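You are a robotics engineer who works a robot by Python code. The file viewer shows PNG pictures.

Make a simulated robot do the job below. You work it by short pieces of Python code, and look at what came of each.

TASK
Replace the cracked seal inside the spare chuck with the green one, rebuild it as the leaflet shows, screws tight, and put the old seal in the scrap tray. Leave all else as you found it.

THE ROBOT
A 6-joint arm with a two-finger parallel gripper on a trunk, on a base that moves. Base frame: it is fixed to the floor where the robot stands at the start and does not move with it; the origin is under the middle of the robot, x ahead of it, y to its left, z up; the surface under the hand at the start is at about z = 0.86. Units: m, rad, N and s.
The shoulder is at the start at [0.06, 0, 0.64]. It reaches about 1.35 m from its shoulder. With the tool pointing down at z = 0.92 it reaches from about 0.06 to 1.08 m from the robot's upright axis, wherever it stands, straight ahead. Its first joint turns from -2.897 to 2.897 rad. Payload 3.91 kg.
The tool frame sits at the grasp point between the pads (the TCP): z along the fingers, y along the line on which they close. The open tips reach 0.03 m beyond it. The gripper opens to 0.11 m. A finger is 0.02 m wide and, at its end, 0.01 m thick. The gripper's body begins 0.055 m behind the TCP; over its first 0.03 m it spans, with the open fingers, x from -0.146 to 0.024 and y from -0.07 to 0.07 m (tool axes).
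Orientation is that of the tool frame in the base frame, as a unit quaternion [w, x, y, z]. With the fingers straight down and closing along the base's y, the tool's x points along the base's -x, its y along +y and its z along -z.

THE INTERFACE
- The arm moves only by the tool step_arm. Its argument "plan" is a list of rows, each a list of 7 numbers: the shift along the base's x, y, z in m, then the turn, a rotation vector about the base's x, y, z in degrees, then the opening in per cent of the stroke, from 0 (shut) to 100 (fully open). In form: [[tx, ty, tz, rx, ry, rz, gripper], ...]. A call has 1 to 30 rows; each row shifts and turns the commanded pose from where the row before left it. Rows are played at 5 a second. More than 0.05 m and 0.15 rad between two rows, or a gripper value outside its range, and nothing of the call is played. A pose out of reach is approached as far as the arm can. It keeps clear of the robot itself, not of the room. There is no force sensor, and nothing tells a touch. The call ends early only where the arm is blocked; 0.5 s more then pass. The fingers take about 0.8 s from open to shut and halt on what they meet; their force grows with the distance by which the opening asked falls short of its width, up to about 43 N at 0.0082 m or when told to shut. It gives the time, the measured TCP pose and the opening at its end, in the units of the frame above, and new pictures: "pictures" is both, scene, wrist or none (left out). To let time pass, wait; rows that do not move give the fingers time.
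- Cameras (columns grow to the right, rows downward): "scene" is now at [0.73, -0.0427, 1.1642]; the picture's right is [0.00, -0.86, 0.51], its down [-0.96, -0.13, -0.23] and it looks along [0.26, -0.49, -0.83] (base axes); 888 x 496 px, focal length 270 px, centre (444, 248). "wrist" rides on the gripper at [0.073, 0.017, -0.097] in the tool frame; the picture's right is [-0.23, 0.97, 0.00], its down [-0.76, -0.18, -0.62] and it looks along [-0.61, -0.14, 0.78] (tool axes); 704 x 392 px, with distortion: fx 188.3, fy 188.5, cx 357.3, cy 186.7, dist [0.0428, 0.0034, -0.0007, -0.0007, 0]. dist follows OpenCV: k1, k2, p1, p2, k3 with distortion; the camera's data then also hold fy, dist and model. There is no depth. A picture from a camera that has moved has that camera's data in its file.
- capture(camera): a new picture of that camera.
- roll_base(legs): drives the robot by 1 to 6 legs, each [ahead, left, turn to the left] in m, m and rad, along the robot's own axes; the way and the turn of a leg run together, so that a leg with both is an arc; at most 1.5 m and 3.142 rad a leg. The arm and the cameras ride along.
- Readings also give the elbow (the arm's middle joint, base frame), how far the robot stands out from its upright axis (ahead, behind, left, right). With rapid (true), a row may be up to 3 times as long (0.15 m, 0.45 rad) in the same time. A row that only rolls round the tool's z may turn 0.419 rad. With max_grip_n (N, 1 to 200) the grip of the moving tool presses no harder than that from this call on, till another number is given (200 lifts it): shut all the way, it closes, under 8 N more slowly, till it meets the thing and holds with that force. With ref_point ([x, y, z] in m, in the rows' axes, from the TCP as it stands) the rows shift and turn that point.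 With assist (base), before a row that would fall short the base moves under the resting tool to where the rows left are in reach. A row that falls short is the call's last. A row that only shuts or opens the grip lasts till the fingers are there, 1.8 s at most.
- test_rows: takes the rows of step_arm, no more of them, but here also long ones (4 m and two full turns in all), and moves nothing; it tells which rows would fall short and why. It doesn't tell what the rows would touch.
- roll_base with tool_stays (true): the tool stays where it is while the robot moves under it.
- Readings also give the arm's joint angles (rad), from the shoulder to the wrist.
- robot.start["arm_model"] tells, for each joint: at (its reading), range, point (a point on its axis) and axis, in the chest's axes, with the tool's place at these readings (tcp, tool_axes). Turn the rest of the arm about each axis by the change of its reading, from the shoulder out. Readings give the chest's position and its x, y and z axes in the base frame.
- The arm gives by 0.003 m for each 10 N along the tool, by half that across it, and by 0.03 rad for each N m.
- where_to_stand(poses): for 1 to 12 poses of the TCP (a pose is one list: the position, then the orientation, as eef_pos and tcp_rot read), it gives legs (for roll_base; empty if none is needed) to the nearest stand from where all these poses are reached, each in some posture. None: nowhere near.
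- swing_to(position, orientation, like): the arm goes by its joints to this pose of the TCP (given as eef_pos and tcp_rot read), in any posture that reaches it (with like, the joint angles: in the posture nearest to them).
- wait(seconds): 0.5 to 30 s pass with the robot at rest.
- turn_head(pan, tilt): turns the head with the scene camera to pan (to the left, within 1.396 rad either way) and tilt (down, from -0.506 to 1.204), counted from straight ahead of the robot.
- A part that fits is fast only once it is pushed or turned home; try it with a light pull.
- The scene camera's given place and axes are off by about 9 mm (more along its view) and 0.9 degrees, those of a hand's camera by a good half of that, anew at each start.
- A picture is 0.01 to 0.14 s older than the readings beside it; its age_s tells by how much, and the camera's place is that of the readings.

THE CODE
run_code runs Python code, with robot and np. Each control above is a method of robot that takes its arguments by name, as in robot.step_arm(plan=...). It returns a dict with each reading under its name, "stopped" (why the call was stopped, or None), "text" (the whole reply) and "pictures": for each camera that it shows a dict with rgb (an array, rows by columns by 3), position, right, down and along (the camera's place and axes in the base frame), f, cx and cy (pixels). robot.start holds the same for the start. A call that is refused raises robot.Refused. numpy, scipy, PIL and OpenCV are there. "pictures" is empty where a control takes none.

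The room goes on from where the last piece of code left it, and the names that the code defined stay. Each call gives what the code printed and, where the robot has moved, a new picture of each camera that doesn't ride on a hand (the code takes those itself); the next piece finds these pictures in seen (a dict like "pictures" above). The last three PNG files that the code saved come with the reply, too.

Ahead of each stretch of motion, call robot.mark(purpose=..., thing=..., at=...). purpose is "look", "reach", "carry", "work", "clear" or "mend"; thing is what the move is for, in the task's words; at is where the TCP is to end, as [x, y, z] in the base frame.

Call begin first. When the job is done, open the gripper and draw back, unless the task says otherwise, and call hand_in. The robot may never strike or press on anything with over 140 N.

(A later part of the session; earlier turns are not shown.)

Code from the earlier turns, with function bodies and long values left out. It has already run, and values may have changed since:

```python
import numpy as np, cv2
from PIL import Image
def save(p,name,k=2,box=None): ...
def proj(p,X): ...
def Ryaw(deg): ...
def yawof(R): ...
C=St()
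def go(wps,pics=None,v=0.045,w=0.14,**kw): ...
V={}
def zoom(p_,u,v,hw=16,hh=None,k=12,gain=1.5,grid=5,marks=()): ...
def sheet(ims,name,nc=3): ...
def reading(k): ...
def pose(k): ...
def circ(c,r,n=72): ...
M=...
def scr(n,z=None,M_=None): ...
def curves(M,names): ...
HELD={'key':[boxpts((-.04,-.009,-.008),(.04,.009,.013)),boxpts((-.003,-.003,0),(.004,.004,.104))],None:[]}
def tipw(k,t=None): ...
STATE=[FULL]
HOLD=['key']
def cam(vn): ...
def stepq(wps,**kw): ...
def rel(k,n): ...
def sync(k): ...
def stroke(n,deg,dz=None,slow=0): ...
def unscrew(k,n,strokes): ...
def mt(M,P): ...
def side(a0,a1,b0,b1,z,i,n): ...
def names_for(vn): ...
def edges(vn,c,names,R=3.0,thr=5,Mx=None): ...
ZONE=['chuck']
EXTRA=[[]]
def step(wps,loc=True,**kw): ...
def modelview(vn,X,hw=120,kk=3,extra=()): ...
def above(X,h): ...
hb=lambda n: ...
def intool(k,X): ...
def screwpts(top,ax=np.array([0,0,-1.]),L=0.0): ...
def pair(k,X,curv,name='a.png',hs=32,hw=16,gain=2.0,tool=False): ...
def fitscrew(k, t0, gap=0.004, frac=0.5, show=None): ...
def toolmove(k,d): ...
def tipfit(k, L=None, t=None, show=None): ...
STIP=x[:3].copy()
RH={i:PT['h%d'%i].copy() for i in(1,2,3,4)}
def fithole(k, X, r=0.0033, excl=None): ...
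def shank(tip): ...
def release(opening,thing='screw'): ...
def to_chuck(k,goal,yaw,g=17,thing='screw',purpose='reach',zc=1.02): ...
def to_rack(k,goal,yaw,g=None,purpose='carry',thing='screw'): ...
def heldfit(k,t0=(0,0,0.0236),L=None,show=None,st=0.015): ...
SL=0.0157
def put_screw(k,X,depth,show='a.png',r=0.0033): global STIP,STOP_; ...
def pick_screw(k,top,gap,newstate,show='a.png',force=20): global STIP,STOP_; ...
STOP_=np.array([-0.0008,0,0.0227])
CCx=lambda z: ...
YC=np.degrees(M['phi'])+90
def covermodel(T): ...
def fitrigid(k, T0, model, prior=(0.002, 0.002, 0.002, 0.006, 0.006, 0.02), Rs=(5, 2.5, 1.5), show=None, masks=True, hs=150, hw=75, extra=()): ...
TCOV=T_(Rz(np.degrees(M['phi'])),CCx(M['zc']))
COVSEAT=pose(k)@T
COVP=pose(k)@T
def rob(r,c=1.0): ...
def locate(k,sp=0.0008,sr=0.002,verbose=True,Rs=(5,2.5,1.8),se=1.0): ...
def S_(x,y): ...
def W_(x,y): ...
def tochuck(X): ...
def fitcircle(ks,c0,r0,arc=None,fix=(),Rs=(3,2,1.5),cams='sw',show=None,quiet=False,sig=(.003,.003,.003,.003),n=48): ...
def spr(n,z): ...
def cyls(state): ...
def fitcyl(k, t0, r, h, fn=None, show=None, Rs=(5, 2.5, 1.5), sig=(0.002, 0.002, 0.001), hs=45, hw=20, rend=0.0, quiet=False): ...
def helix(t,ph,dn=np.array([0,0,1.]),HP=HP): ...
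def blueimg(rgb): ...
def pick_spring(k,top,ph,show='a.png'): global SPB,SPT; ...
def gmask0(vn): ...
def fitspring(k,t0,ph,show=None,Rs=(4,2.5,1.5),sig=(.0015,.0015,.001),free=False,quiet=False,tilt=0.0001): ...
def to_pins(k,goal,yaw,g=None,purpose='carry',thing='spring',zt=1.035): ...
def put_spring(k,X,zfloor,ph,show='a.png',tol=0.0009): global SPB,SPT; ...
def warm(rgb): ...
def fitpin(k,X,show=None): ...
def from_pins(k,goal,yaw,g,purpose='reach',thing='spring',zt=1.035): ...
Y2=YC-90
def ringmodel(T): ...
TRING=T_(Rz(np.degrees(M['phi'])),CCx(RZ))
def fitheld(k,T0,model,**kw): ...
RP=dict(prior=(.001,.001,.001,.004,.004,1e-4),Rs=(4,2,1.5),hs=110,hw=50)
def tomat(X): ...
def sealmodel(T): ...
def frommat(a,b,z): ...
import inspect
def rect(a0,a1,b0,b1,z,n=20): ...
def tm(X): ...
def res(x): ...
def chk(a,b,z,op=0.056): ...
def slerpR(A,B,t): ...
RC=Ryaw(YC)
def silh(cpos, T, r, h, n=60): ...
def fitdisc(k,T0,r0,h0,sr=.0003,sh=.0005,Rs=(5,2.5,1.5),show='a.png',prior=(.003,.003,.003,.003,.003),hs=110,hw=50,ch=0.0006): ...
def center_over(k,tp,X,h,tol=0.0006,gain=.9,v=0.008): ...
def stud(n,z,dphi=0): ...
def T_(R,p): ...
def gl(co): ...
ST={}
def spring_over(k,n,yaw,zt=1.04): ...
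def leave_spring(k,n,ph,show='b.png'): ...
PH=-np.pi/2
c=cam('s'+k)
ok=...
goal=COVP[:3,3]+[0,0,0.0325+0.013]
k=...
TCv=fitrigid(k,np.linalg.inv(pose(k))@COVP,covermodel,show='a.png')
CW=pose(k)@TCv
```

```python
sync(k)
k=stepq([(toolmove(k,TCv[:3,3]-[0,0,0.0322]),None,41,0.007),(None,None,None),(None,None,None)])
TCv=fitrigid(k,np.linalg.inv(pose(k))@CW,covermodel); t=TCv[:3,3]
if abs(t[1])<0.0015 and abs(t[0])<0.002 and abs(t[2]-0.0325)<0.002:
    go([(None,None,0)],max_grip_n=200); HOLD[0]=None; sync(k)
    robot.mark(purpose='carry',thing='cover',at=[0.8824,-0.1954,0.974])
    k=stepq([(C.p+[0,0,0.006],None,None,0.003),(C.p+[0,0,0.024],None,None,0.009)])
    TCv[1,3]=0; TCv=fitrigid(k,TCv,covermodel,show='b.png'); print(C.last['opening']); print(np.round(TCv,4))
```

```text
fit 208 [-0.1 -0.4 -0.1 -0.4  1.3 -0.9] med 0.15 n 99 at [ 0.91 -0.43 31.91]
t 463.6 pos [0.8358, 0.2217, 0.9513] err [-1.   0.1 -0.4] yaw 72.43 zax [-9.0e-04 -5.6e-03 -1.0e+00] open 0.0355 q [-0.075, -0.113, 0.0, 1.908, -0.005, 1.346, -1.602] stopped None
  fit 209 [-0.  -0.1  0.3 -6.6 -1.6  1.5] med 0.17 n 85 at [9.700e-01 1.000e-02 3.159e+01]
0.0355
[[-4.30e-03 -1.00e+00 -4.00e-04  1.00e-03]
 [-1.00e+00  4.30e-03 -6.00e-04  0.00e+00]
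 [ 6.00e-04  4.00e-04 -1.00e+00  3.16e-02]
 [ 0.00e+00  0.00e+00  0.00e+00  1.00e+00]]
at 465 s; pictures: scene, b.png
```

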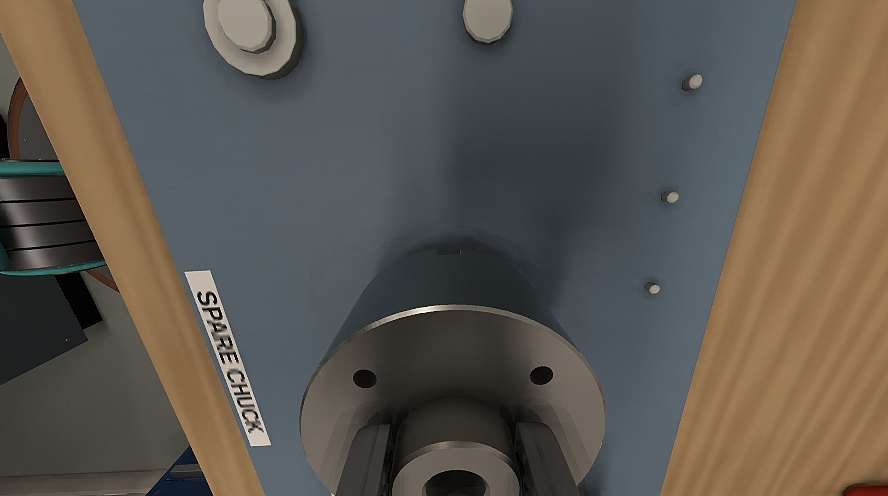

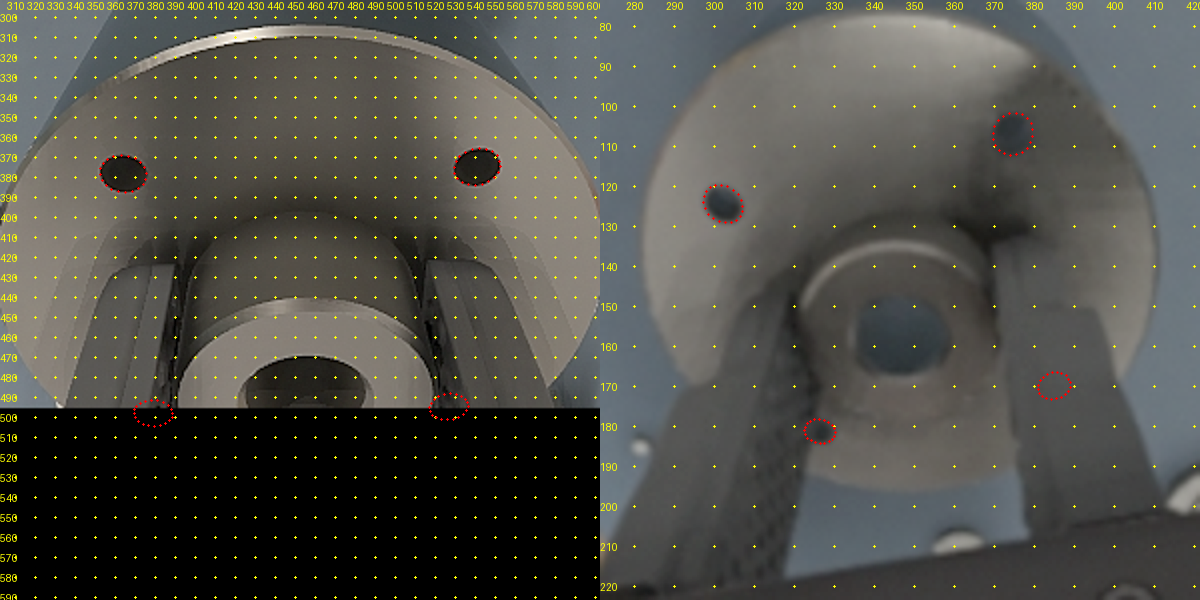

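```python
print(type(HELD['ring'][0]),np.shape(HELD['ring'][0]), HELD.keys())
HELD['cover']=[np.vstack([circ([0.001,0,0.0316],0.051,24),circ([0.001,0,0.0816],0.051,24)])]
HOLD[0]='cover'; ZONE[0]='chuck'; EXTRA[0]=[]; sync(k)
CBOT=(TCv@[0,0,-0.05,1])[:3]; SEATB=np.array([0.8824,-0.1955,0.891])
RCV=Ryaw(YC)  # cover yaw error in hand
goal=SEATB+[0,0,0.052]-RCV@CBOT
k=step([([0.838,0.205,1.065],None,None),([0.858,0.11,1.092],None,None),([0.877,-0.06,1.092],None,None),([0.883,-0.175,1.06],RCV,None),(goal+[0.001,0.0005,0.014],None,None),(goal+[0.001,0.0005,0.001],None,None,0.007),(None,None,None),(None,None,None)])
TCv=fitheld(k,TCv,covermodel); CBOT=(TCv@[0,0,-0.05,1])[:3]; W_=pose(k)@TCv
print('bottom-seat',np.round((tipw(k,CBOT)-SEATB)*1000,2),'yaw',np.degrees(np.arctan2(W_[1,0],W_[0,0])),'tilt',np.round(W_[:2,2],4))
modelview(k) if False else None
c=cam('s'+k); cv_=curves(M,names_for('s'+k)); zoom(V['s'+k],450,280,200,160,3,1.5,0,[proj(c,np.vstack(list(cv_.values())))]).save('a.png')
```

```text
<class 'numpy.ndarray'> (32, 3) dict_keys(['key', None, 'screw', 'cover', 'none', 'spring', 'ring', 'seal'])
t 469.2 pos [0.8851, -0.1935, 1.0243] err [ 1.4  0.6 -1.3] yaw 72.59 zax [-0.0032 -0.0024 -1.    ] open 0.0355 q [0.415, 0.356, 0.0, 1.199, -0.003, 1.581, -2.093] stopped None
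pose 210 [ 0.8849 -0.193   1.025 ] vs read [-0.1  0.3  0.5  0.2 -0.3 -0.4] vs cmd [ 1.2  1.1 -0.6] [-3.   2.5 -2.1] med 0.12 n 159
  fit 210 [-0.  -0.  -0.1  0.7 -0.  -0.4] med 0.10 n 82 at [1.010e+00 2.000e-02 3.165e+01]
bottom-seat [ 1.99  1.37 52.4 ] yaw -17.23091320866696 tilt [0.003  0.0026]
at 469 s; pictures: scene, a.png
```

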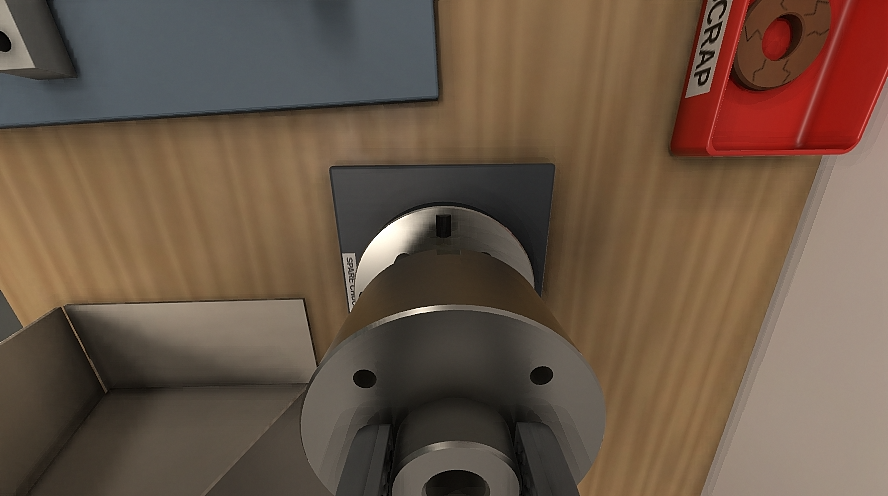

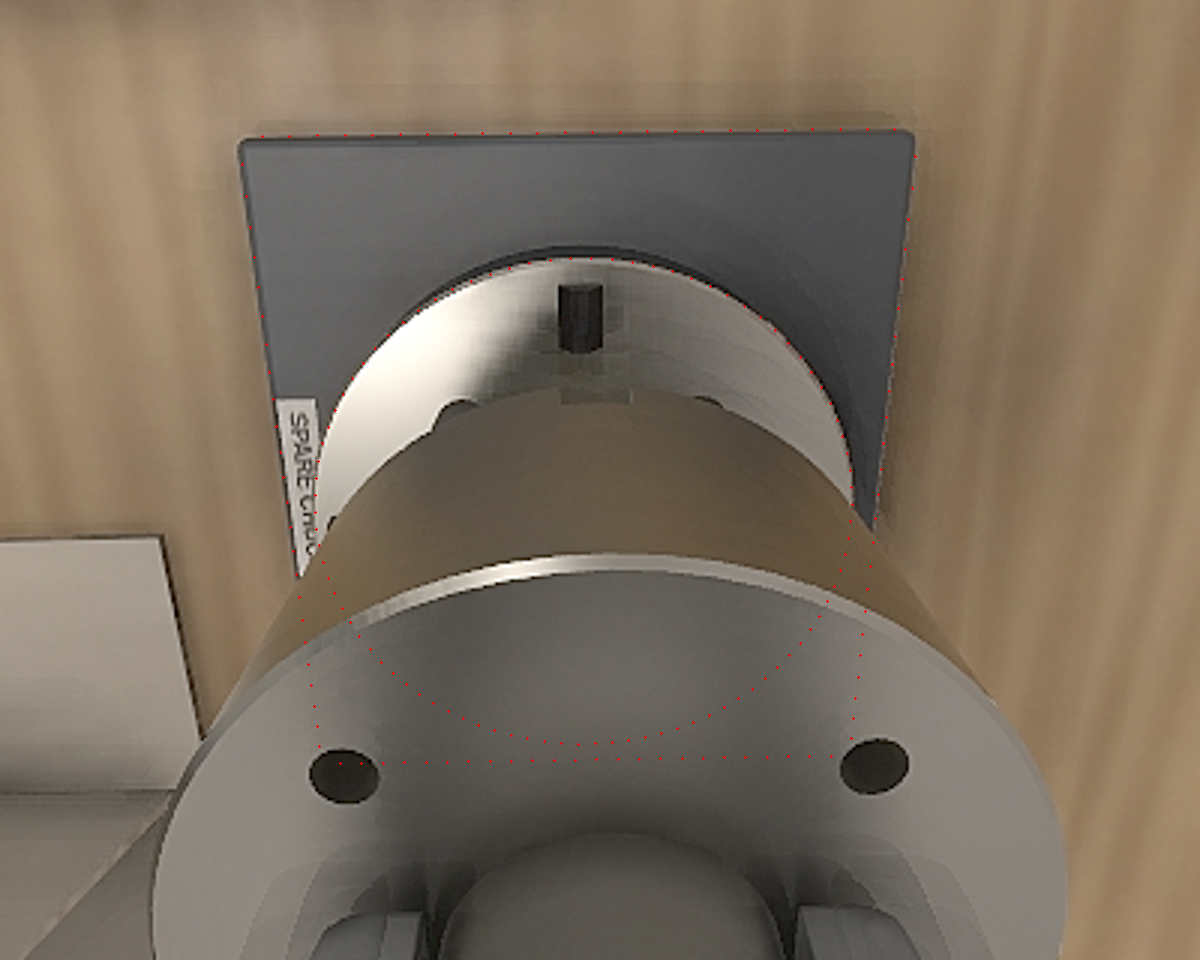

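```python
SEATB=np.array([0.8825,-0.1954,0.891])
k,e=center_over(k,CBOT,SEATB,0.044,tol=0.0012,v=0.004,gain=.85)
assert np.hypot(*e[:2])<0.0013
sync(k); lat=-np.array([e[0],e[1],0])*.7
k=stepq([(C.p+lat+[0,0,-0.008],None,None,0.004),(C.p+lat+[0,0,0.008-e[2]],None,None,0.007),(None,None,None),(None,None,None)])
TCv=fitheld(k,TCv,covermodel); CBOT=(TCv@[0,0,-0.05,1])[:3]; W_=pose(k)@TCv; e=tipw(k,CBOT)-SEATB
print('bottom-seat',np.round(e*1000,2),'yaw',np.degrees(np.arctan2(W_[1,0],W_[0,0])),'tilt',np.round(W_[:2,2],4))
sheet([zoom(V['s'+v_],450,245,50,35,8,1.8,0) for v_ in (k,'123')],'a.png')
```

```text
211 off [ 0.93  0.89 44.67]
  212 off [-0.51 -0.09 44.19]
  fit 213 [ 0.   0.   0.  -0.6 -1.3  1.7] med 0.16 n 86 at [ 9.900e-01 -1.000e-02  3.163e+01]
bottom-seat [-0.59 -0.18  9.01] yaw -17.14976815109468 tilt [0.0013 0.0035]
at 473 s; pictures: scene, a.png
```

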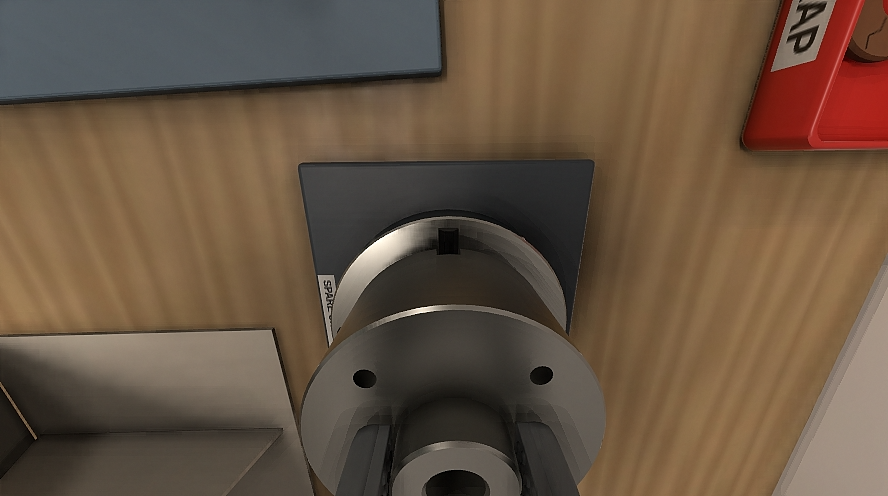

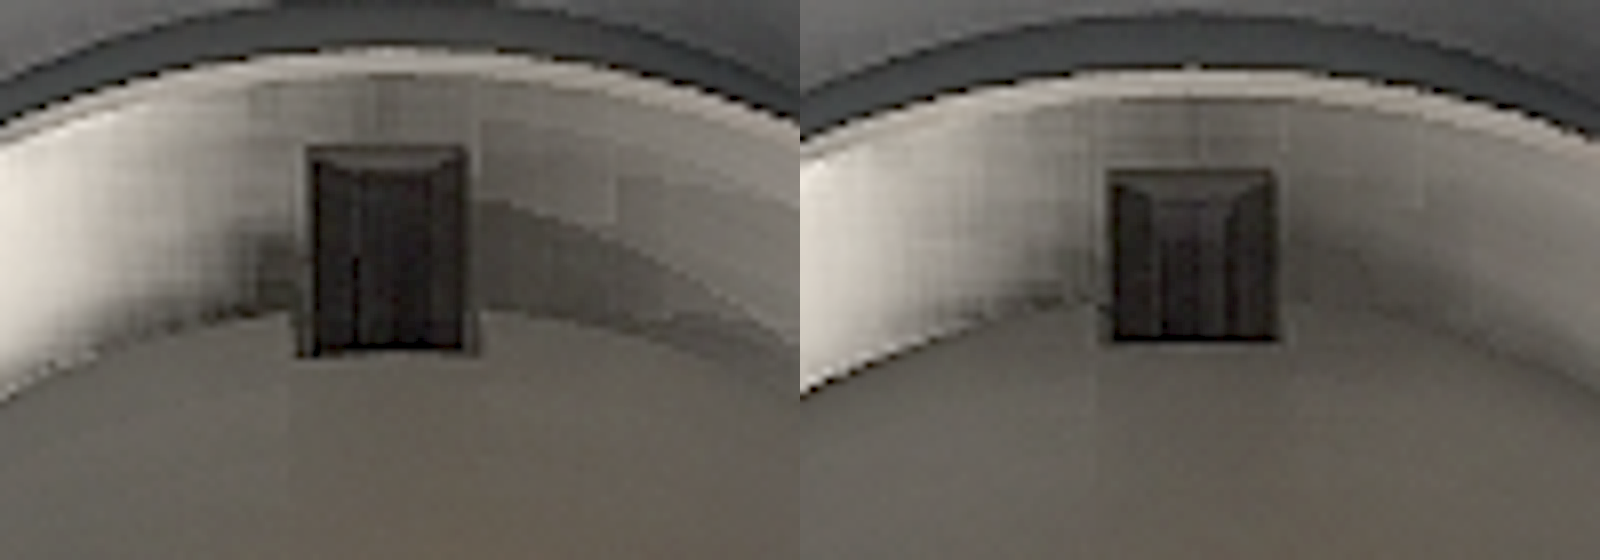

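```python
sync(k); lat=-np.array([e[0],e[1],0])*.7
k=stepq([(C.p+lat+[0,0,-0.004],None,None,0.002),(C.p+lat+[0,0,-e[2]-0.0006],None,None,0.002),(None,None,None),(None,None,None)])
TCv=fitheld(k,TCv,covermodel); W_=pose(k)@TCv
print('top',np.round(W_[:3,3],4),'yaw',np.degrees(np.arctan2(W_[1,0],W_[0,0])),'tilt',np.round(W_[:2,2],4),'lag',(pose(k)[2,3]-C.p[2])*1000)
sheet([zoom(V['s'+v_],450,245,50,35,8,1.8,0) for v_ in (k,'123')],'a.png')
```

```text
fit 214 [ 0.  -0.  -0.  -0.7 -0.1  0.4] med 0.15 n 86 at [ 9.900e-01 -3.000e-02  3.163e+01]
top [ 0.8819 -0.1958  0.9425] yaw -17.114445970465407 tilt [0.0008 0.0041] lag 2.061987705002988
at 475 s; pictures: scene, a.png
```

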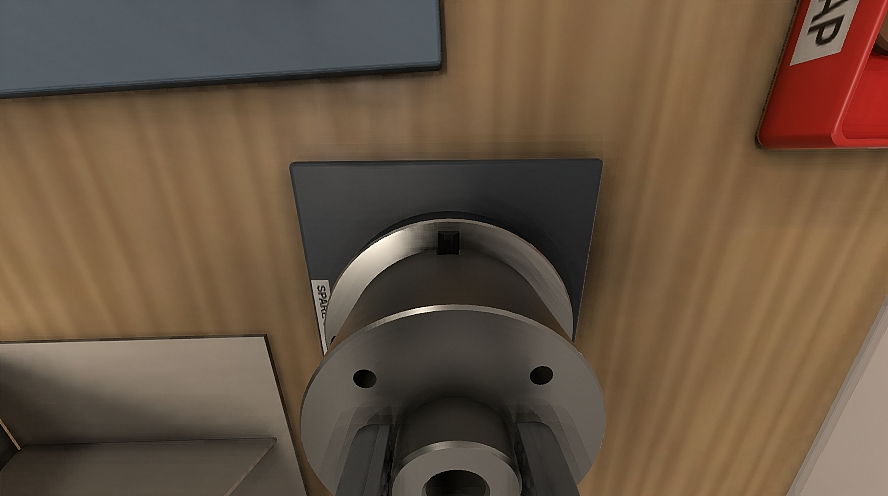

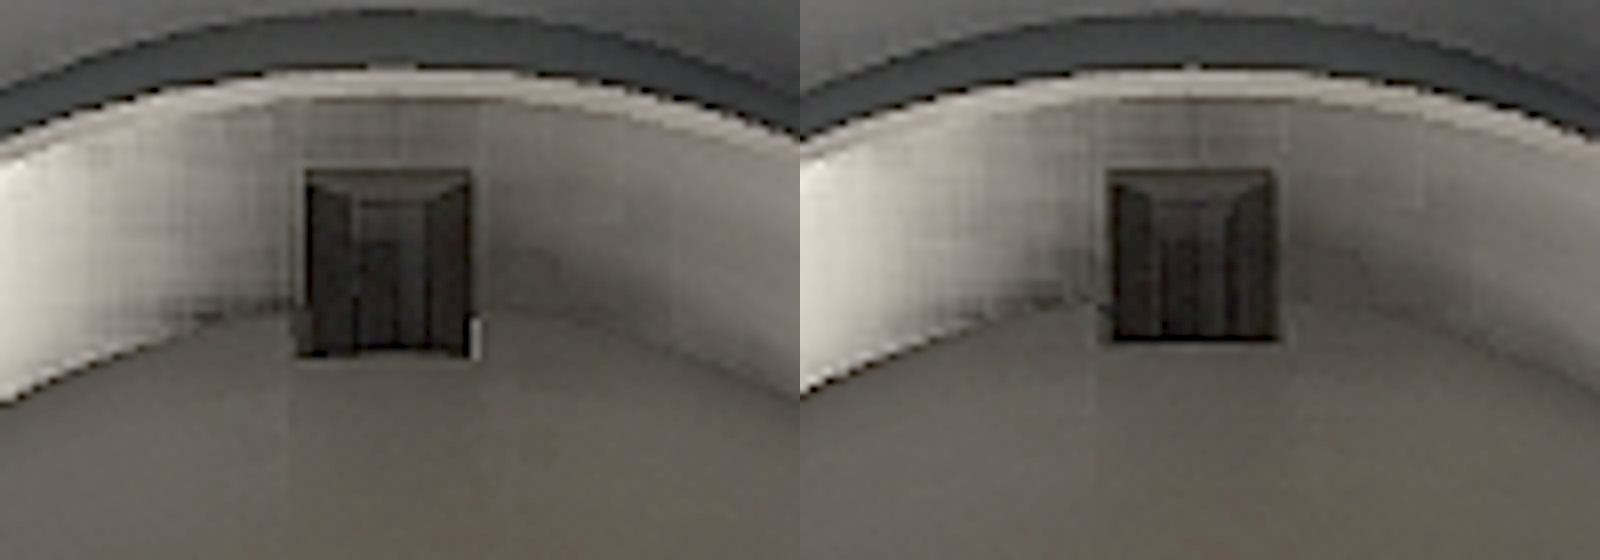

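```python
robot.mark(purpose='work',thing='cover',at=[0.8825,-0.1954,0.973])
k=stepq([(C.p+[0.0003,0.0002,-0.002],None,None,0.001),(None,None,None),(None,None,None)])
TCv=fitheld(k,TCv,covermodel); W_=pose(k)@TCv
print('top',np.round(W_[:3,3],4),'yaw',np.degrees(np.arctan2(W_[1,0],W_[0,0])),'tilt',np.round(W_[:2,2],4),'lag',(pose(k)[2,3]-C.p[2])*1000, C.last['eef_pos'])
sheet([zoom(V['s'+v_],450,245,50,35,8,1.8,0) for v_ in (k,'123')],'a.png')
```

```text
fit 215 [-0.   0.   0.1 -0.4 -0.5 -0. ] med 0.16 n 86 at [ 9.800e-01 -2.000e-02  3.156e+01]
top [ 0.8819 -0.1954  0.9425] yaw -17.133186120112395 tilt [0.0008 0.0059] lag 4.036636115454795 [0.8818, -0.1951, 0.9743]
at 476 s; pictures: scene, a.png
```

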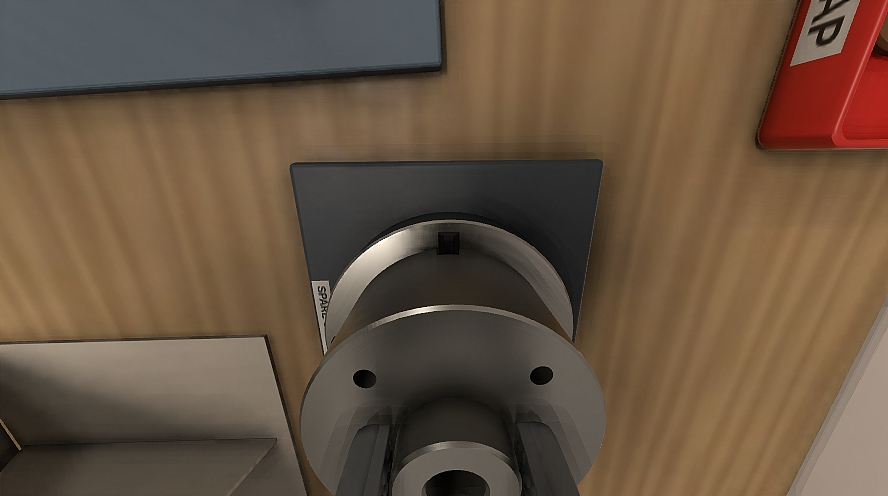

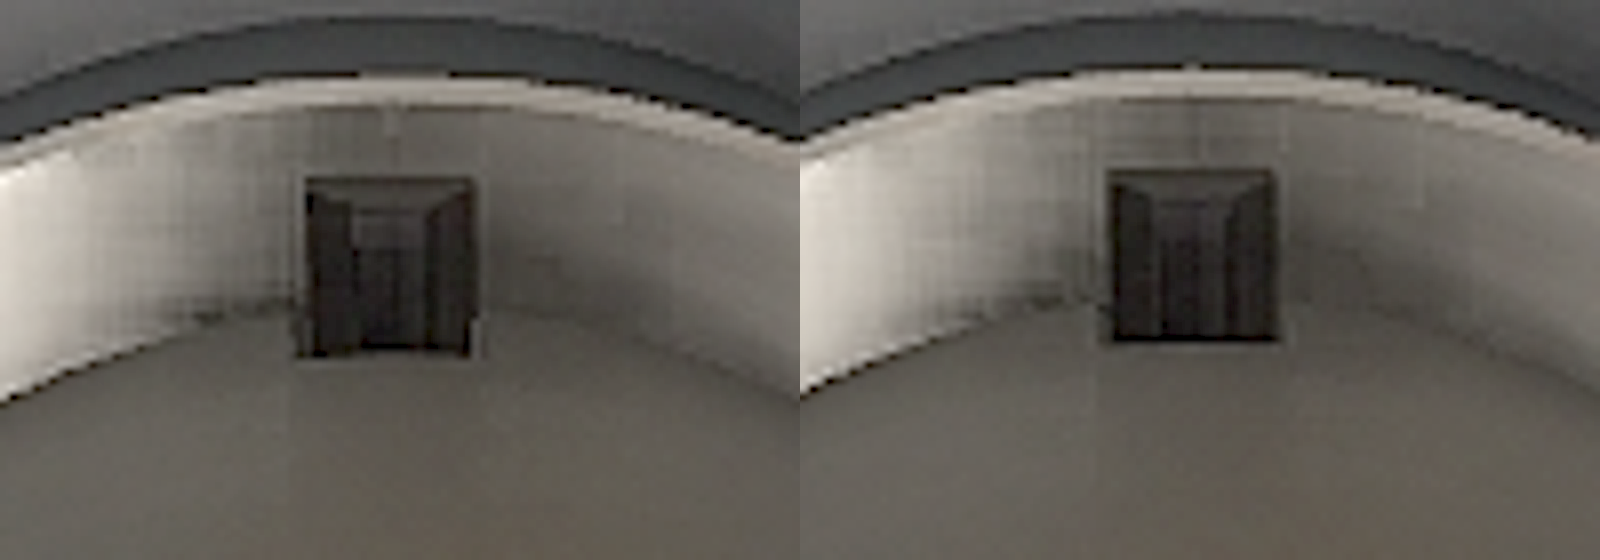

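```python
for v_ in ['119','120','121','122','123','124','213','214','215']:
    try:
        T0=np.linalg.inv(pose(v_))@COVSEAT if v_ not in('124','213') else TCv
        if abs(T0[2,3])>0.2: continue
        import io,contextlib
        with contextlib.redirect_stdout(io.StringIO()): Tq=fitheld(v_,T0,covermodel,prior=(.002,.002,.002,.01,.01,.02))
        Wq=pose(v_)@Tq; print(v_,np.round(Wq[:3,3],4),'tilt',np.round(Wq[:2,2],4),'yaw %.2f'%np.degrees(np.arctan2(Wq[1,0],Wq[0,0])),'tcp z',round(pose(v_)[2,3],4),'read',round(reading(v_)[2,3],4),'in tool',np.round(Tq[:3,3]*1000,2))
    except Exception as ex: print(v_,ex)
print({k_:round(float(v_),5) for k_,v_ in M.items()})
```

```text
119 [ 0.8821 -0.1956  0.9418] tilt [-0.0047  0.0011] yaw -17.18 tcp z 0.9344 read 0.9341 in tool [  69.91 -262.92   -7.  ]
120 [ 0.8821 -0.1956  0.9418] tilt [-0.0047  0.0011] yaw -17.18 tcp z 0.9208 read 0.9209 in tool [  71.3  -262.53  -20.29]
121 [ 0.8822 -0.1956  0.9416] tilt [-0.0037 -0.0049] yaw -17.32 tcp z 0.9859 read 0.9859 in tool [-2.07 -0.33 44.38]
122 [ 0.8822 -0.1956  0.9418] tilt [-0.0036 -0.0008] yaw -17.28 tcp z 0.9739 read 0.974 in tool [ 0.53 -0.57 32.19]
123 [ 0.8821 -0.1956  0.9418] tilt [-0.0039  0.0018] yaw -17.20 tcp z 0.9743 read 0.9744 in tool [ 0.51 -0.06 32.5 ]
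124 [ 0.8822 -0.1948  0.958 ] tilt [-0.0094  0.0021] yaw -17.23 tcp z 0.9906 read 0.9904 in tool [ 0.53 -0.04 32.58]
213 [ 0.882  -0.1954  0.95  ] tilt [0.0013 0.0046] yaw -17.14 tcp z 0.9816 read 0.9813 in tool [ 9.900e-01 -1.000e-02  3.161e+01]
214 [ 0.8819 -0.1958  0.9424] tilt [0.0001 0.0032] yaw -17.10 tcp z 0.9741 read 0.9738 in tool [ 9.900e-01 -3.000e-02  3.165e+01]
215 [ 0.882  -0.1954  0.9425] tilt [-0.0001  0.0044] yaw -17.12 tcp z 0.9741 read 0.9738 in tool [ 9.70e-01 -2.00e-02  3.16e+01]
{'cx': 0.88258, 'cy': -0.19542, 'phi': -0.30257, 'rc': 0.04793, 'zc': 0.94101, 'rb': 0.01757, 'zb': 0.95448, 'ri': 0.00874, 'rf': 0.06066, 'zf': 0.89064, 'zp': 0.86951, 'rs': 0.00479, 'zs': 0.94691, 'rbc': 0.03612, 'ha': 0.07483, 'hb': 0.08501, 'mx': 0.72582, 'my': 0.07889, 'mphi': -0.25457, 'ra': 0.01194, 'rb2': 0.07937, 'rz': 0.88798, 'bx': 0.86546, 'by': 0.04015, 'bh': 0.01698, 'bz': 0.90985, 'm0': -0.07475, 'm1': 0.22428, 'm2': -0.10158, 'm3': 0.37786, 'mz': 0.86915, 'zpost': 0.9314, 'rpo': 0.00595, 'rpi': 0.0032}
at 476 s; pictures: none, as the robot has not moved
```

```python
def sfit(v_,n):
    ph=0 if yawof(pose(v_)[:3,:3])>30 else -np.pi/2
    X=np.array([*spr(n,0.932)]); t=fitspring(v_,intool(v_,X),ph,None,tilt=.01,quiet=True); b=fitspring.bottom
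    return np.round((tipw(v_,t)-X)*1000,2),np.round((tipw(v_,b)-tipw(v_,t))[:2]*1000,2)
for v_ in ['127','128','129','133','139','146','186','193','197','199','203','206']:
    print(v_,np.round(pose(v_)[:3,3],3),round(yawof(pose(v_)[:3,:3])))
    for n in 'ENWS':
        try: print('    ',n,*sfit(v_,n))
        except Exception as ex: pass
for v_ in ['127','133','139','146','152','178','186','193','199','206']:
    with contextlib.redirect_stdout(io.StringIO()): Tq=fitrigid(v_,np.linalg.inv(pose(v_))@TRING,ringmodel,**RP)
    Wq=pose(v_)@Tq; print('ring',v_,np.round(Wq[:3,3],4),np.round(Wq[:2,2],4))
```

```text
127 [ 0.876 -0.217  1.013] 73
     E [-0.26  0.75  0.71] [0.03 0.11]
     N [-0.09  0.55  1.8 ] [0.1  0.31]
     W [0.2  0.82 1.75] [-0.04 -0.14]
     S [-0.09  0.48  0.73] [0.11 0.35]
128 [ 0.903 -0.202  0.964] 73
     E [ 0.26  0.47 -0.16] [0.01 0.03]
     N [0.59 1.09 0.59] [-0.08 -0.26]
     W [0.4  0.82 0.11] [-0.09 -0.28]
     S [0.56 1.06 0.48] [-0.05 -0.15]
129 [ 0.902 -0.201  0.95 ] 73
     E [ 0.28  0.49 -0.16] [0.03 0.11]
     N [ 0.33  0.69 -0.14] [-0.08 -0.25]
     W [0.39 0.61 0.36] [0.02 0.05]
     S [0.75 0.4  1.4 ] [-0.03 -0.1 ]
133 [ 0.863 -0.188  0.965] 73
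     E [0. 0. 0.] [0. 0.]
     N [-0.11  1.04  0.29] [-0.05 -0.18]
     W [-0.1  -0.13 -0.16] [0.05 0.17]
     S [ 0.35  0.23 -0.19] [0.02 0.06]
139 [ 0.889 -0.176  0.966] -17
     E [ 0.12 -1.03  0.02] [ 0. -0.]
     N [0.45 0.29 0.09] [-0.12  0.04]
     W [ 0.  0. -0.] [0. 0.]
     S [ 0.22  0.36 -0.11] [-0.16  0.05]
146 [ 0.874 -0.217  0.965] -17
     E [ 0.  0. -0.] [0. 0.]
     N [0. 0. 0.] [0. 0.]
     W [-0.  0. -0.] [0. 0.]
     S [0.4  0.14 0.19] [-0.16  0.05]
186 [ 0.9   -0.204  0.974] 73
     E [0.77 0.86 0.19] [0.01 0.02]
     N [0. 0. 0.] [0. 0.]
     W [0. 0. 0.] [0. 0.]
     S [0. 0. 0.] [ 0. -0.]
193 [ 0.862 -0.188  0.97 ] 73
     E [-0.3   0.78 -0.52] [-0. -0.]
     N [ 0.55  0.79 -0.39] [0. 0.]
     W [-0.98  0.18 -0.32] [0.01 0.02]
     S [ 0.  0. -0.] [0. 0.]
197 [ 0.89  -0.176  0.962] -17
     E [0.34 0.73 0.  ] [-0.16  0.05]
     N [1.06 0.13 0.55] [-0.01  0.  ]
     W [-0.81  0.15  0.63] [-0.11  0.04]
     S [-0.  0. -0.] [0. 0.]
199 [ 0.89  -0.176  0.973] -17
     E [0.38 0.73 0.29] [-0.05  0.02]
     N [0.09 0.44 0.51] [-0.32  0.1 ]
     W [-0.65  0.13  0.47] [-0.11  0.03]
     S [-0.  0.  0.] [-0. -0.]
203 [ 0.876 -0.215  0.965] -17
     E [0.34 0.32 0.54] [-0.1   0.03]
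     N [0.34 0.15 0.57] [-0.32  0.1 ]
     W [-0.4  -0.13  0.82] [-0.18  0.05]
     S [ 0.59 -1.29  1.28] [-0.02  0.01]
206 [ 0.877 -0.215  0.971] -17
     E [0.34 0.34 0.59] [-0.16  0.05]
     N [0.23 0.19 0.55] [-0.32  0.1 ]
     W [-0.5  -0.12  0.95] [-0.15  0.05]
     S [ 0.18 -0.14  0.38] [-0.16  0.05]
ring 127 [ 0.8824 -0.1952  0.9131] [0.0012 0.001 ]
ring 133 [ 0.8826 -0.1955  0.9129] [0.0026 0.0029]
ring 139 [ 0.883  -0.1953  0.9131] [ 0.0026 -0.0003]
ring 146 [ 0.883  -0.1956  0.9133] [0.0054 0.0046]
ring 152 [ 0.8831 -0.1948  0.9129] [ 0.0023 -0.0007]
ring 178 [ 0.8829 -0.1949  0.913 ] [0.0004 0.0026]
ring 186 [ 0.883 -0.195  0.913] [0.0026 0.0008]
ring 193 [ 0.8822 -0.1952  0.9129] [0.0029 0.0054]
ring 199 [ 0.8825 -0.1952  0.9131] [ 0.0032 -0.003 ]
ring 206 [ 0.8824 -0.1954  0.9132] [ 0.0032 -0.0027]
at 476 s; pictures: none, as the robot has not moved
```

```python
sync(k); robot.mark(purpose='clear',thing='cover',at=(C.p+[0,0,0.012]).tolist())
r=robot.step_arm(plan=[[0,0,0.003,0,0,0,0],[0,0,0,0,0,0,40]]) if False else None
C.p=V['s'+k]['cp'].copy()
HOLD[0]=None; STATE[0]=('cover',)
k=stepq([(C.p+[0,0,0.0035],None,None),(None,None,42),(None,None,None),(None,None,None)])
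Tq=fitrigid(k,np.linalg.inv(pose(k))@COVSEAT,covermodel,prior=(.002,.002,.002,.01,.01,.02)); Wq=pose(k)@Tq
print(np.round(Wq[:3,3],4),'tilt',np.round(Wq[:2,2],4),'yaw %.2f'%np.degrees(np.arctan2(Wq[1,0],Wq[0,0])),np.round(pose(k)[:3,3],4),C.last['opening'])
sheet([zoom(V['s'+v_],450,245,50,35,8,1.8,0) for v_ in (k,'122')],'a.png')
```

```text
fit 216 [ 0.2 -0.  -0.1  1.3  4.2  1. ] med 0.19 n 101 at [ 1.91  0.82 31.45]
[ 0.8823 -0.1957  0.9418] tilt [-0.0011 -0.0014] yaw -17.12 [ 0.8837 -0.194   0.9732] 0.0457
at 477 s; pictures: scene, a.png
```

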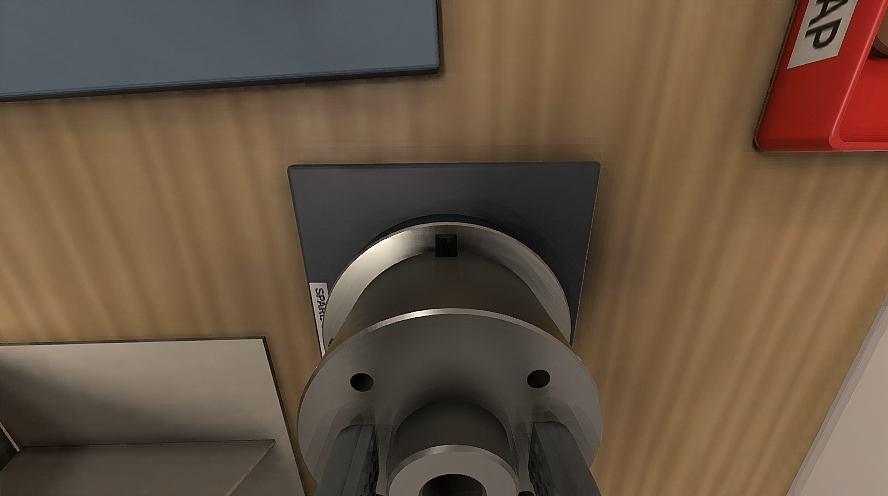

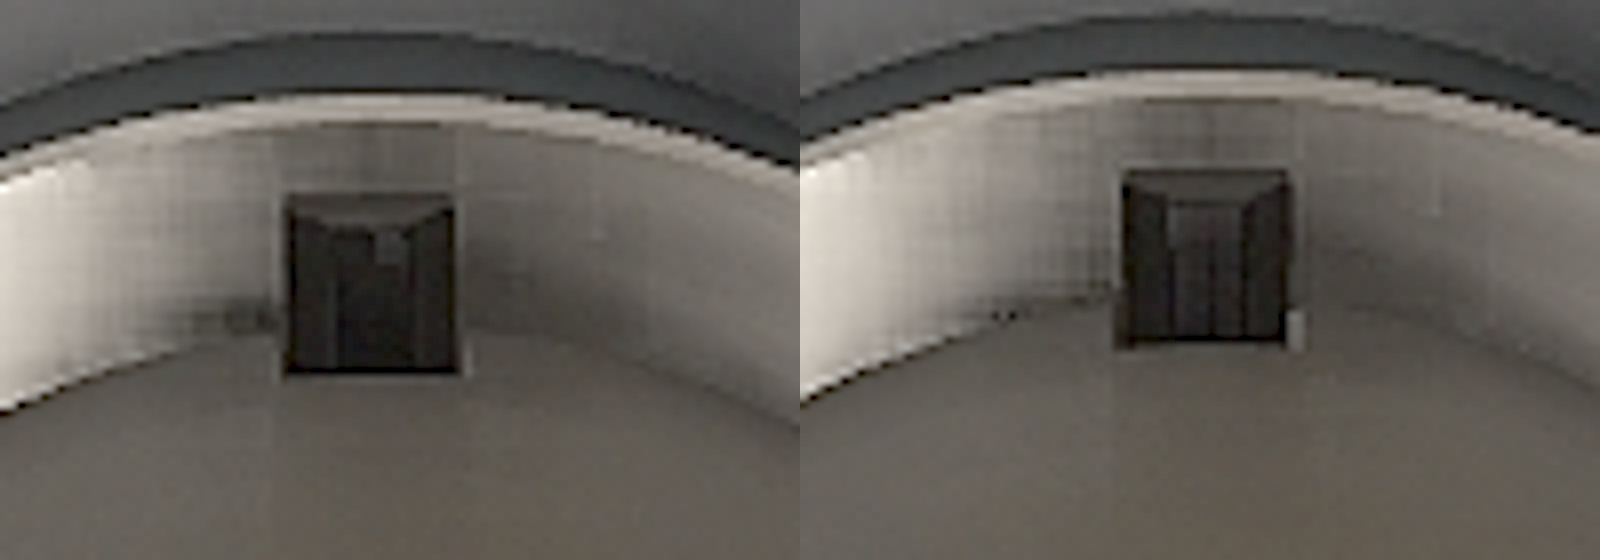

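```python
CSEAT=Wq.copy()
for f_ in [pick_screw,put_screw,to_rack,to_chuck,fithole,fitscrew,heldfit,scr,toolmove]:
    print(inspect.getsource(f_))
print({n:np.round(v_,4) for n,v_ in RH.items()} if isinstance(RH,dict) else RH, SL)
for i in range(90,122):
    v_=str(i)
    if 's'+v_ in V: print(v_,np.round(pose(v_)[:3,3],4),round(yawof(pose(v_)[:3,:3]),1),V['s'+v_]['held'],V['s'+v_]['open'],V['s'+v_]['state'])
```

```text
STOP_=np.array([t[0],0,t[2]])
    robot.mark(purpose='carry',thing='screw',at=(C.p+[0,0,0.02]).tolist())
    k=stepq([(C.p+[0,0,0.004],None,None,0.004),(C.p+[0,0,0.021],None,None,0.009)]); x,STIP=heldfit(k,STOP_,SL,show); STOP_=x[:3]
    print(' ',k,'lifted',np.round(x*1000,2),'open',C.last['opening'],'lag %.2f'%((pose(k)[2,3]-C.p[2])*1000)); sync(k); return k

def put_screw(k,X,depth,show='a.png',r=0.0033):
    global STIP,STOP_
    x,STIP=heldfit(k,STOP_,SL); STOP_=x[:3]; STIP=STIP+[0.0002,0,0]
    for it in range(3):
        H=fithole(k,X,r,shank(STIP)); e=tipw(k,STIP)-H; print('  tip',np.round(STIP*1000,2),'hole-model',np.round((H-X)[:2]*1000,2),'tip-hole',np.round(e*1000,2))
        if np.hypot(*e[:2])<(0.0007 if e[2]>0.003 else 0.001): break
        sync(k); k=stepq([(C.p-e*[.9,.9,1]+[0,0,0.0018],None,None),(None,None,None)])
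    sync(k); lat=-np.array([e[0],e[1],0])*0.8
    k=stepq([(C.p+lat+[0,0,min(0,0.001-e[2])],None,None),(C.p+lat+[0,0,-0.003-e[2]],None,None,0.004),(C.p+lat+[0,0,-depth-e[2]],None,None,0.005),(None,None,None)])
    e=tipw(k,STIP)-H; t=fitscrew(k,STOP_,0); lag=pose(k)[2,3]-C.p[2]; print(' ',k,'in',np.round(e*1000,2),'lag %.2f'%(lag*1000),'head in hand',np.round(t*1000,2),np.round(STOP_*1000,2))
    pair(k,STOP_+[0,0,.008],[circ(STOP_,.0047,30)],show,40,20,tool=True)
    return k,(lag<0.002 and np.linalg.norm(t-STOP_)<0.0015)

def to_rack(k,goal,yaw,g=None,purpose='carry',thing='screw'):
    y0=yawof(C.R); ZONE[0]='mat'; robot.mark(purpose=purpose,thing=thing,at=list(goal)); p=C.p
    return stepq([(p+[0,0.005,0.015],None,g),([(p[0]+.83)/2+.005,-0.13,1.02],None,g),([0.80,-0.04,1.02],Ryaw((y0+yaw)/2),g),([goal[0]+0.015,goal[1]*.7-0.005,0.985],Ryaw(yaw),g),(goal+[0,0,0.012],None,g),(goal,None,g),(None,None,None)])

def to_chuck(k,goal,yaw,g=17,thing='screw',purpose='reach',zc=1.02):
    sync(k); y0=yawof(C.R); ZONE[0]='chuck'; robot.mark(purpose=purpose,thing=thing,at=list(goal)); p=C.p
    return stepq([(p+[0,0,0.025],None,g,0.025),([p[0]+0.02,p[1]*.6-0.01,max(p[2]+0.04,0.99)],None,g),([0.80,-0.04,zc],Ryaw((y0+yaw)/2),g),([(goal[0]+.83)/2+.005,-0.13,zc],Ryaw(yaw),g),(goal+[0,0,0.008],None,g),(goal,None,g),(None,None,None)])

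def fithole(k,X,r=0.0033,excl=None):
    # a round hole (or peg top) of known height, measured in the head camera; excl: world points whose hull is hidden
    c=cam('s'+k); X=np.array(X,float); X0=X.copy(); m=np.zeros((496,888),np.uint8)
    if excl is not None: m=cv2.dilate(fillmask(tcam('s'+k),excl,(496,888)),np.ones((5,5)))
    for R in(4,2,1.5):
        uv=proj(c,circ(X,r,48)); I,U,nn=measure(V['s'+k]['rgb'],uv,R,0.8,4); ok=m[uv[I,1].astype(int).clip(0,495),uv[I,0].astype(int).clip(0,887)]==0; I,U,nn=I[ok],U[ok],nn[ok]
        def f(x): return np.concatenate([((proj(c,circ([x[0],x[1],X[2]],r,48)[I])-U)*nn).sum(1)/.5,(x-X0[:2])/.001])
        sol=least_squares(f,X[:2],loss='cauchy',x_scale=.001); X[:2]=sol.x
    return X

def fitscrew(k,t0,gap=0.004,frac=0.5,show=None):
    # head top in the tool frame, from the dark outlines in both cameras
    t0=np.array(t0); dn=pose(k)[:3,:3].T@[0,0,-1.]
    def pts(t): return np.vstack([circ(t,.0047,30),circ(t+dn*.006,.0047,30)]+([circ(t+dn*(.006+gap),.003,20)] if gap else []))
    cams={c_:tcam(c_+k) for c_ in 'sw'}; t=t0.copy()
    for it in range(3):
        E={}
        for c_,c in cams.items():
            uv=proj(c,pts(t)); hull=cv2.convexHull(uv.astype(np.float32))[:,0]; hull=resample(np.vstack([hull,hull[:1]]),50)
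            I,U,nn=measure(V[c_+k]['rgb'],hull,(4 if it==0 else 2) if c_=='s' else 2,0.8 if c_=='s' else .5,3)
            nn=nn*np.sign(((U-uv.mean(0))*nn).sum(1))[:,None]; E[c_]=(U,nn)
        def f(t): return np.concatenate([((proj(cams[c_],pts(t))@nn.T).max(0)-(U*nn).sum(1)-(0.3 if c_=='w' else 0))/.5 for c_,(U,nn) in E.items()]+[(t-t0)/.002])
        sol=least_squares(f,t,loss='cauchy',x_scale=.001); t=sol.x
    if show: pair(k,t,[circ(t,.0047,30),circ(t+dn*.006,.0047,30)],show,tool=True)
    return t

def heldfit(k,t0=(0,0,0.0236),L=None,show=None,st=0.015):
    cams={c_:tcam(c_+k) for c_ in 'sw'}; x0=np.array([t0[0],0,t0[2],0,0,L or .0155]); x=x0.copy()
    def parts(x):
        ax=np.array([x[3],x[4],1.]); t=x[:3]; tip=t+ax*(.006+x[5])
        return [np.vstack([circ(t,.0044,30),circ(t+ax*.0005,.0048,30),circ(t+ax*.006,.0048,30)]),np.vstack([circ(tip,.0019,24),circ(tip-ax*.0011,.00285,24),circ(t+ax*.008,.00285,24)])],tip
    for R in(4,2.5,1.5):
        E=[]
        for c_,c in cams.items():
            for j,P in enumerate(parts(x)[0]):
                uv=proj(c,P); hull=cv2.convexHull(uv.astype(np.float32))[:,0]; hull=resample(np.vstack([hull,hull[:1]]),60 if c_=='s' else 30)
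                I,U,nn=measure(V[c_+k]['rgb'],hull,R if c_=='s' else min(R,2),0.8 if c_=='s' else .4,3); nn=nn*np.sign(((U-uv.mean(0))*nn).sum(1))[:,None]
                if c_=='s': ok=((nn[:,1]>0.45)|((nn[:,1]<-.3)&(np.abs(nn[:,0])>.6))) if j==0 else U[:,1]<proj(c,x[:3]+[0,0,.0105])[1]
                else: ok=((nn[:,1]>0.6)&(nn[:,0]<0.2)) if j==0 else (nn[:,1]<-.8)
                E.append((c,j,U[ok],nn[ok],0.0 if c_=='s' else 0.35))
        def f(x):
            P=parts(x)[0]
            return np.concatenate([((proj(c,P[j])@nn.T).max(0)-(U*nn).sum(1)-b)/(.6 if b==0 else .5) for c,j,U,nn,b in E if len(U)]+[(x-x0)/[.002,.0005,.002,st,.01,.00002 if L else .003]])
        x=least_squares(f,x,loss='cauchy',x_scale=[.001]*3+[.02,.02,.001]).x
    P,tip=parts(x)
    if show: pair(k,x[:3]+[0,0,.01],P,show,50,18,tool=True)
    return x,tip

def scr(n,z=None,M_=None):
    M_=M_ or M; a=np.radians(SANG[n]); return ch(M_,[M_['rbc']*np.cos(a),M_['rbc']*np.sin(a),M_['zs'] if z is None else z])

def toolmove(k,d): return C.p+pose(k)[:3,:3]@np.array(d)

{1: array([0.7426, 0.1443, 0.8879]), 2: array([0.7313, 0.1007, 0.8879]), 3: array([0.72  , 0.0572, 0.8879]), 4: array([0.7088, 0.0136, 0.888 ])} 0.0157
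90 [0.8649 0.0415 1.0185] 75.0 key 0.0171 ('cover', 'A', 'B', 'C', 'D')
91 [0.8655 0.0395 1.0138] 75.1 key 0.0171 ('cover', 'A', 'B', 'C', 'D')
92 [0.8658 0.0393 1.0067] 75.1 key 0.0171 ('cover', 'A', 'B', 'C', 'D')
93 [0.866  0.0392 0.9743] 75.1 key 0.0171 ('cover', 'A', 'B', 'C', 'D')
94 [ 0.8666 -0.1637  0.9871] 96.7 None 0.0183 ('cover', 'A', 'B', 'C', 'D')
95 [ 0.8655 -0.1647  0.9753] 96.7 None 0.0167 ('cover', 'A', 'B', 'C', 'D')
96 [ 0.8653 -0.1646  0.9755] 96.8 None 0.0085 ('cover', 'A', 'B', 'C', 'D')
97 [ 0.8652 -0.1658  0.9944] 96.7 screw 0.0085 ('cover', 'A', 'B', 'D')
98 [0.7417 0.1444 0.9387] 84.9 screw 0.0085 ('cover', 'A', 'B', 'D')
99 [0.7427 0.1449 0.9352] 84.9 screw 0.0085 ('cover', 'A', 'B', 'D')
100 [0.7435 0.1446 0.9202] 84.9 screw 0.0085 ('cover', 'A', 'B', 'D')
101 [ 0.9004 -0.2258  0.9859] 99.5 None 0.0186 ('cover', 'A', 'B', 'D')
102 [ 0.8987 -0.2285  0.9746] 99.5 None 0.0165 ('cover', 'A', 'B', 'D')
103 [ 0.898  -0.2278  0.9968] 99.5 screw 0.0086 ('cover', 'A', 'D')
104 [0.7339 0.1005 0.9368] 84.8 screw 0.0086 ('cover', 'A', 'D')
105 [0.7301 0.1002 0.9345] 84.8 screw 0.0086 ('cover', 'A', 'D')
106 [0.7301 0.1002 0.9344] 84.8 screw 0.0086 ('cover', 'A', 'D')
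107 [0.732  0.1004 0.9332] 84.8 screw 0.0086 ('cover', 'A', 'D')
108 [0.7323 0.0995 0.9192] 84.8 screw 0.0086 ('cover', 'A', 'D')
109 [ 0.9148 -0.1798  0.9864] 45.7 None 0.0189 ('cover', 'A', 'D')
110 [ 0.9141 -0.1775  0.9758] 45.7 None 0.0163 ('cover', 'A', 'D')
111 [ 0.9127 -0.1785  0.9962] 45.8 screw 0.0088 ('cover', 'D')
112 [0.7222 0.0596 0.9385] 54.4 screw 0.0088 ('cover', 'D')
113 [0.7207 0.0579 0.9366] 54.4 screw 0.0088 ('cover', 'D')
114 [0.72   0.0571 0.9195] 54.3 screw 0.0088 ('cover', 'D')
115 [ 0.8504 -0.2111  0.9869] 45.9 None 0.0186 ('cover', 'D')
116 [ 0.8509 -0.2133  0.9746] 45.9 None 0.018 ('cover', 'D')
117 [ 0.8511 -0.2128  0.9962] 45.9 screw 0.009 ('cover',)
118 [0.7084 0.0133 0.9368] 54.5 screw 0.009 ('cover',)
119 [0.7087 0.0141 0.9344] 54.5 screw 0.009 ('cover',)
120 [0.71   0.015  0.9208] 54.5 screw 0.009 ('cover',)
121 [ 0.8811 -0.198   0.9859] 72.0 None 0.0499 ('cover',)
at 477 s; pictures: none, as the robot has not moved
```

```python
print(STOP_,STIP)
sheet([Image.fromarray(V['s'+v_]['rgb']) for v_ in ['120','114']],'a.png',nc=2)
```

```text
[ 2.61560668e-04 -1.86461801e-05  2.31351873e-02] [6.25001321e-04 2.55331657e-05 4.48349748e-02]
at 477 s; pictures: a.png
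```

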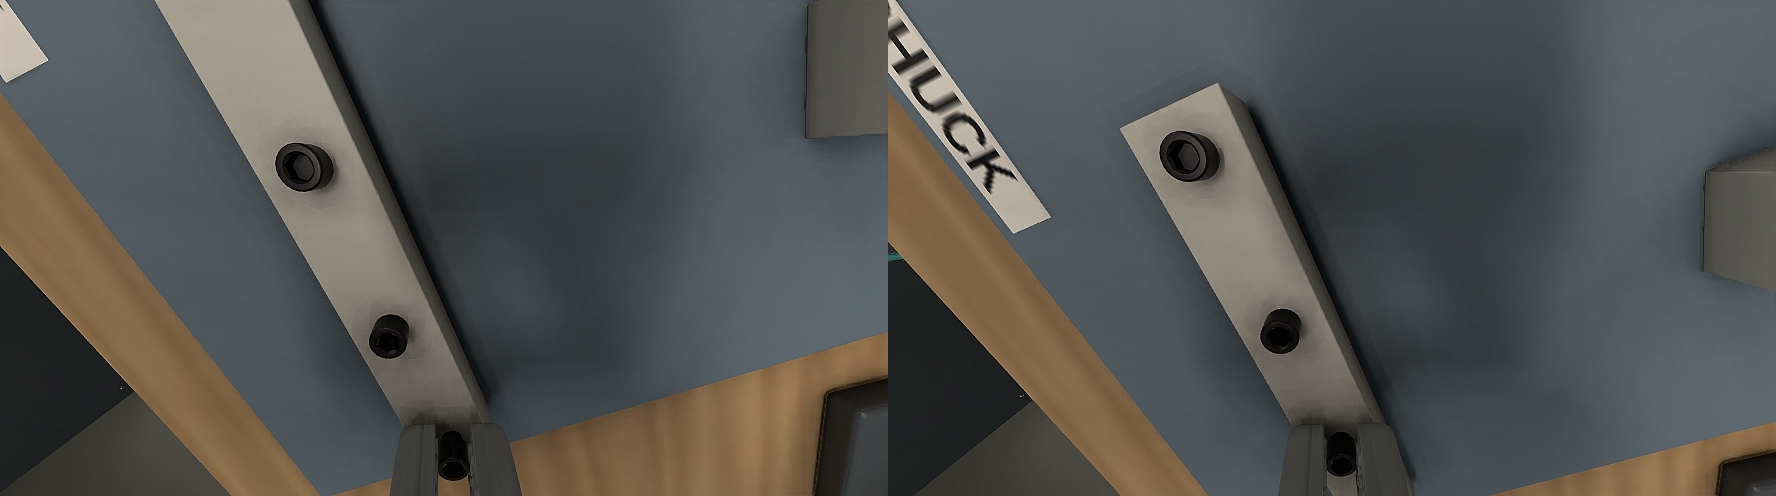

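```python
def to_rack2(k,goal,yaw,g=17,rise=0.015):
    sync(k); y0=yawof(C.R); ZONE[0]='mat'; robot.mark(purpose='reach',thing='screw',at=(goal-[0,0,0.009]).tolist()); p=C.p
    return stepq([(p+[0,0,rise*.4],None,None,0.006),(p+[0,0,rise],None,None,0.012),([(p[0]+.83)/2+.005,-0.13,1.02],None,g),([0.80,-0.04,1.02],Ryaw((y0+yaw)/2),g),([goal[0]+0.015,goal[1]*.7-0.005,0.975],Ryaw(yaw),g),(goal+[0,0,0.012],None,g),(goal,None,g),(None,None,None),(None,None,None)])
top=RH[4]+[0,0,0.006]
k=to_rack2(k,above(top,0.005),66,17,rise=0.022)
k=pick_screw(k,top,0,('cover',),'a.png')
```

```text
seen [-0.3  -2.52 35.74] vs model [-0.97 -0.65  0.25]
  round it [-1.51  1.67 24.24]
  trimmed [-0.52  0.84 24.25]
t 483.3 pos [0.7094, 0.0139, 0.9175] err [-0.4 -0.4 -0.6] yaw 65.92 zax [-0.0039 -0.0049 -1.    ] open 0.0089 q [0.393, -0.093, 0.0, 1.948, -0.005, 1.283, -1.955] stopped None
  220 lifted [-3.900e-01  1.000e-02  2.395e+01  4.750e+00  1.199e+01  1.570e+01] open 0.0089 lag -1.79
at 484 s; pictures: scene, a.png
```

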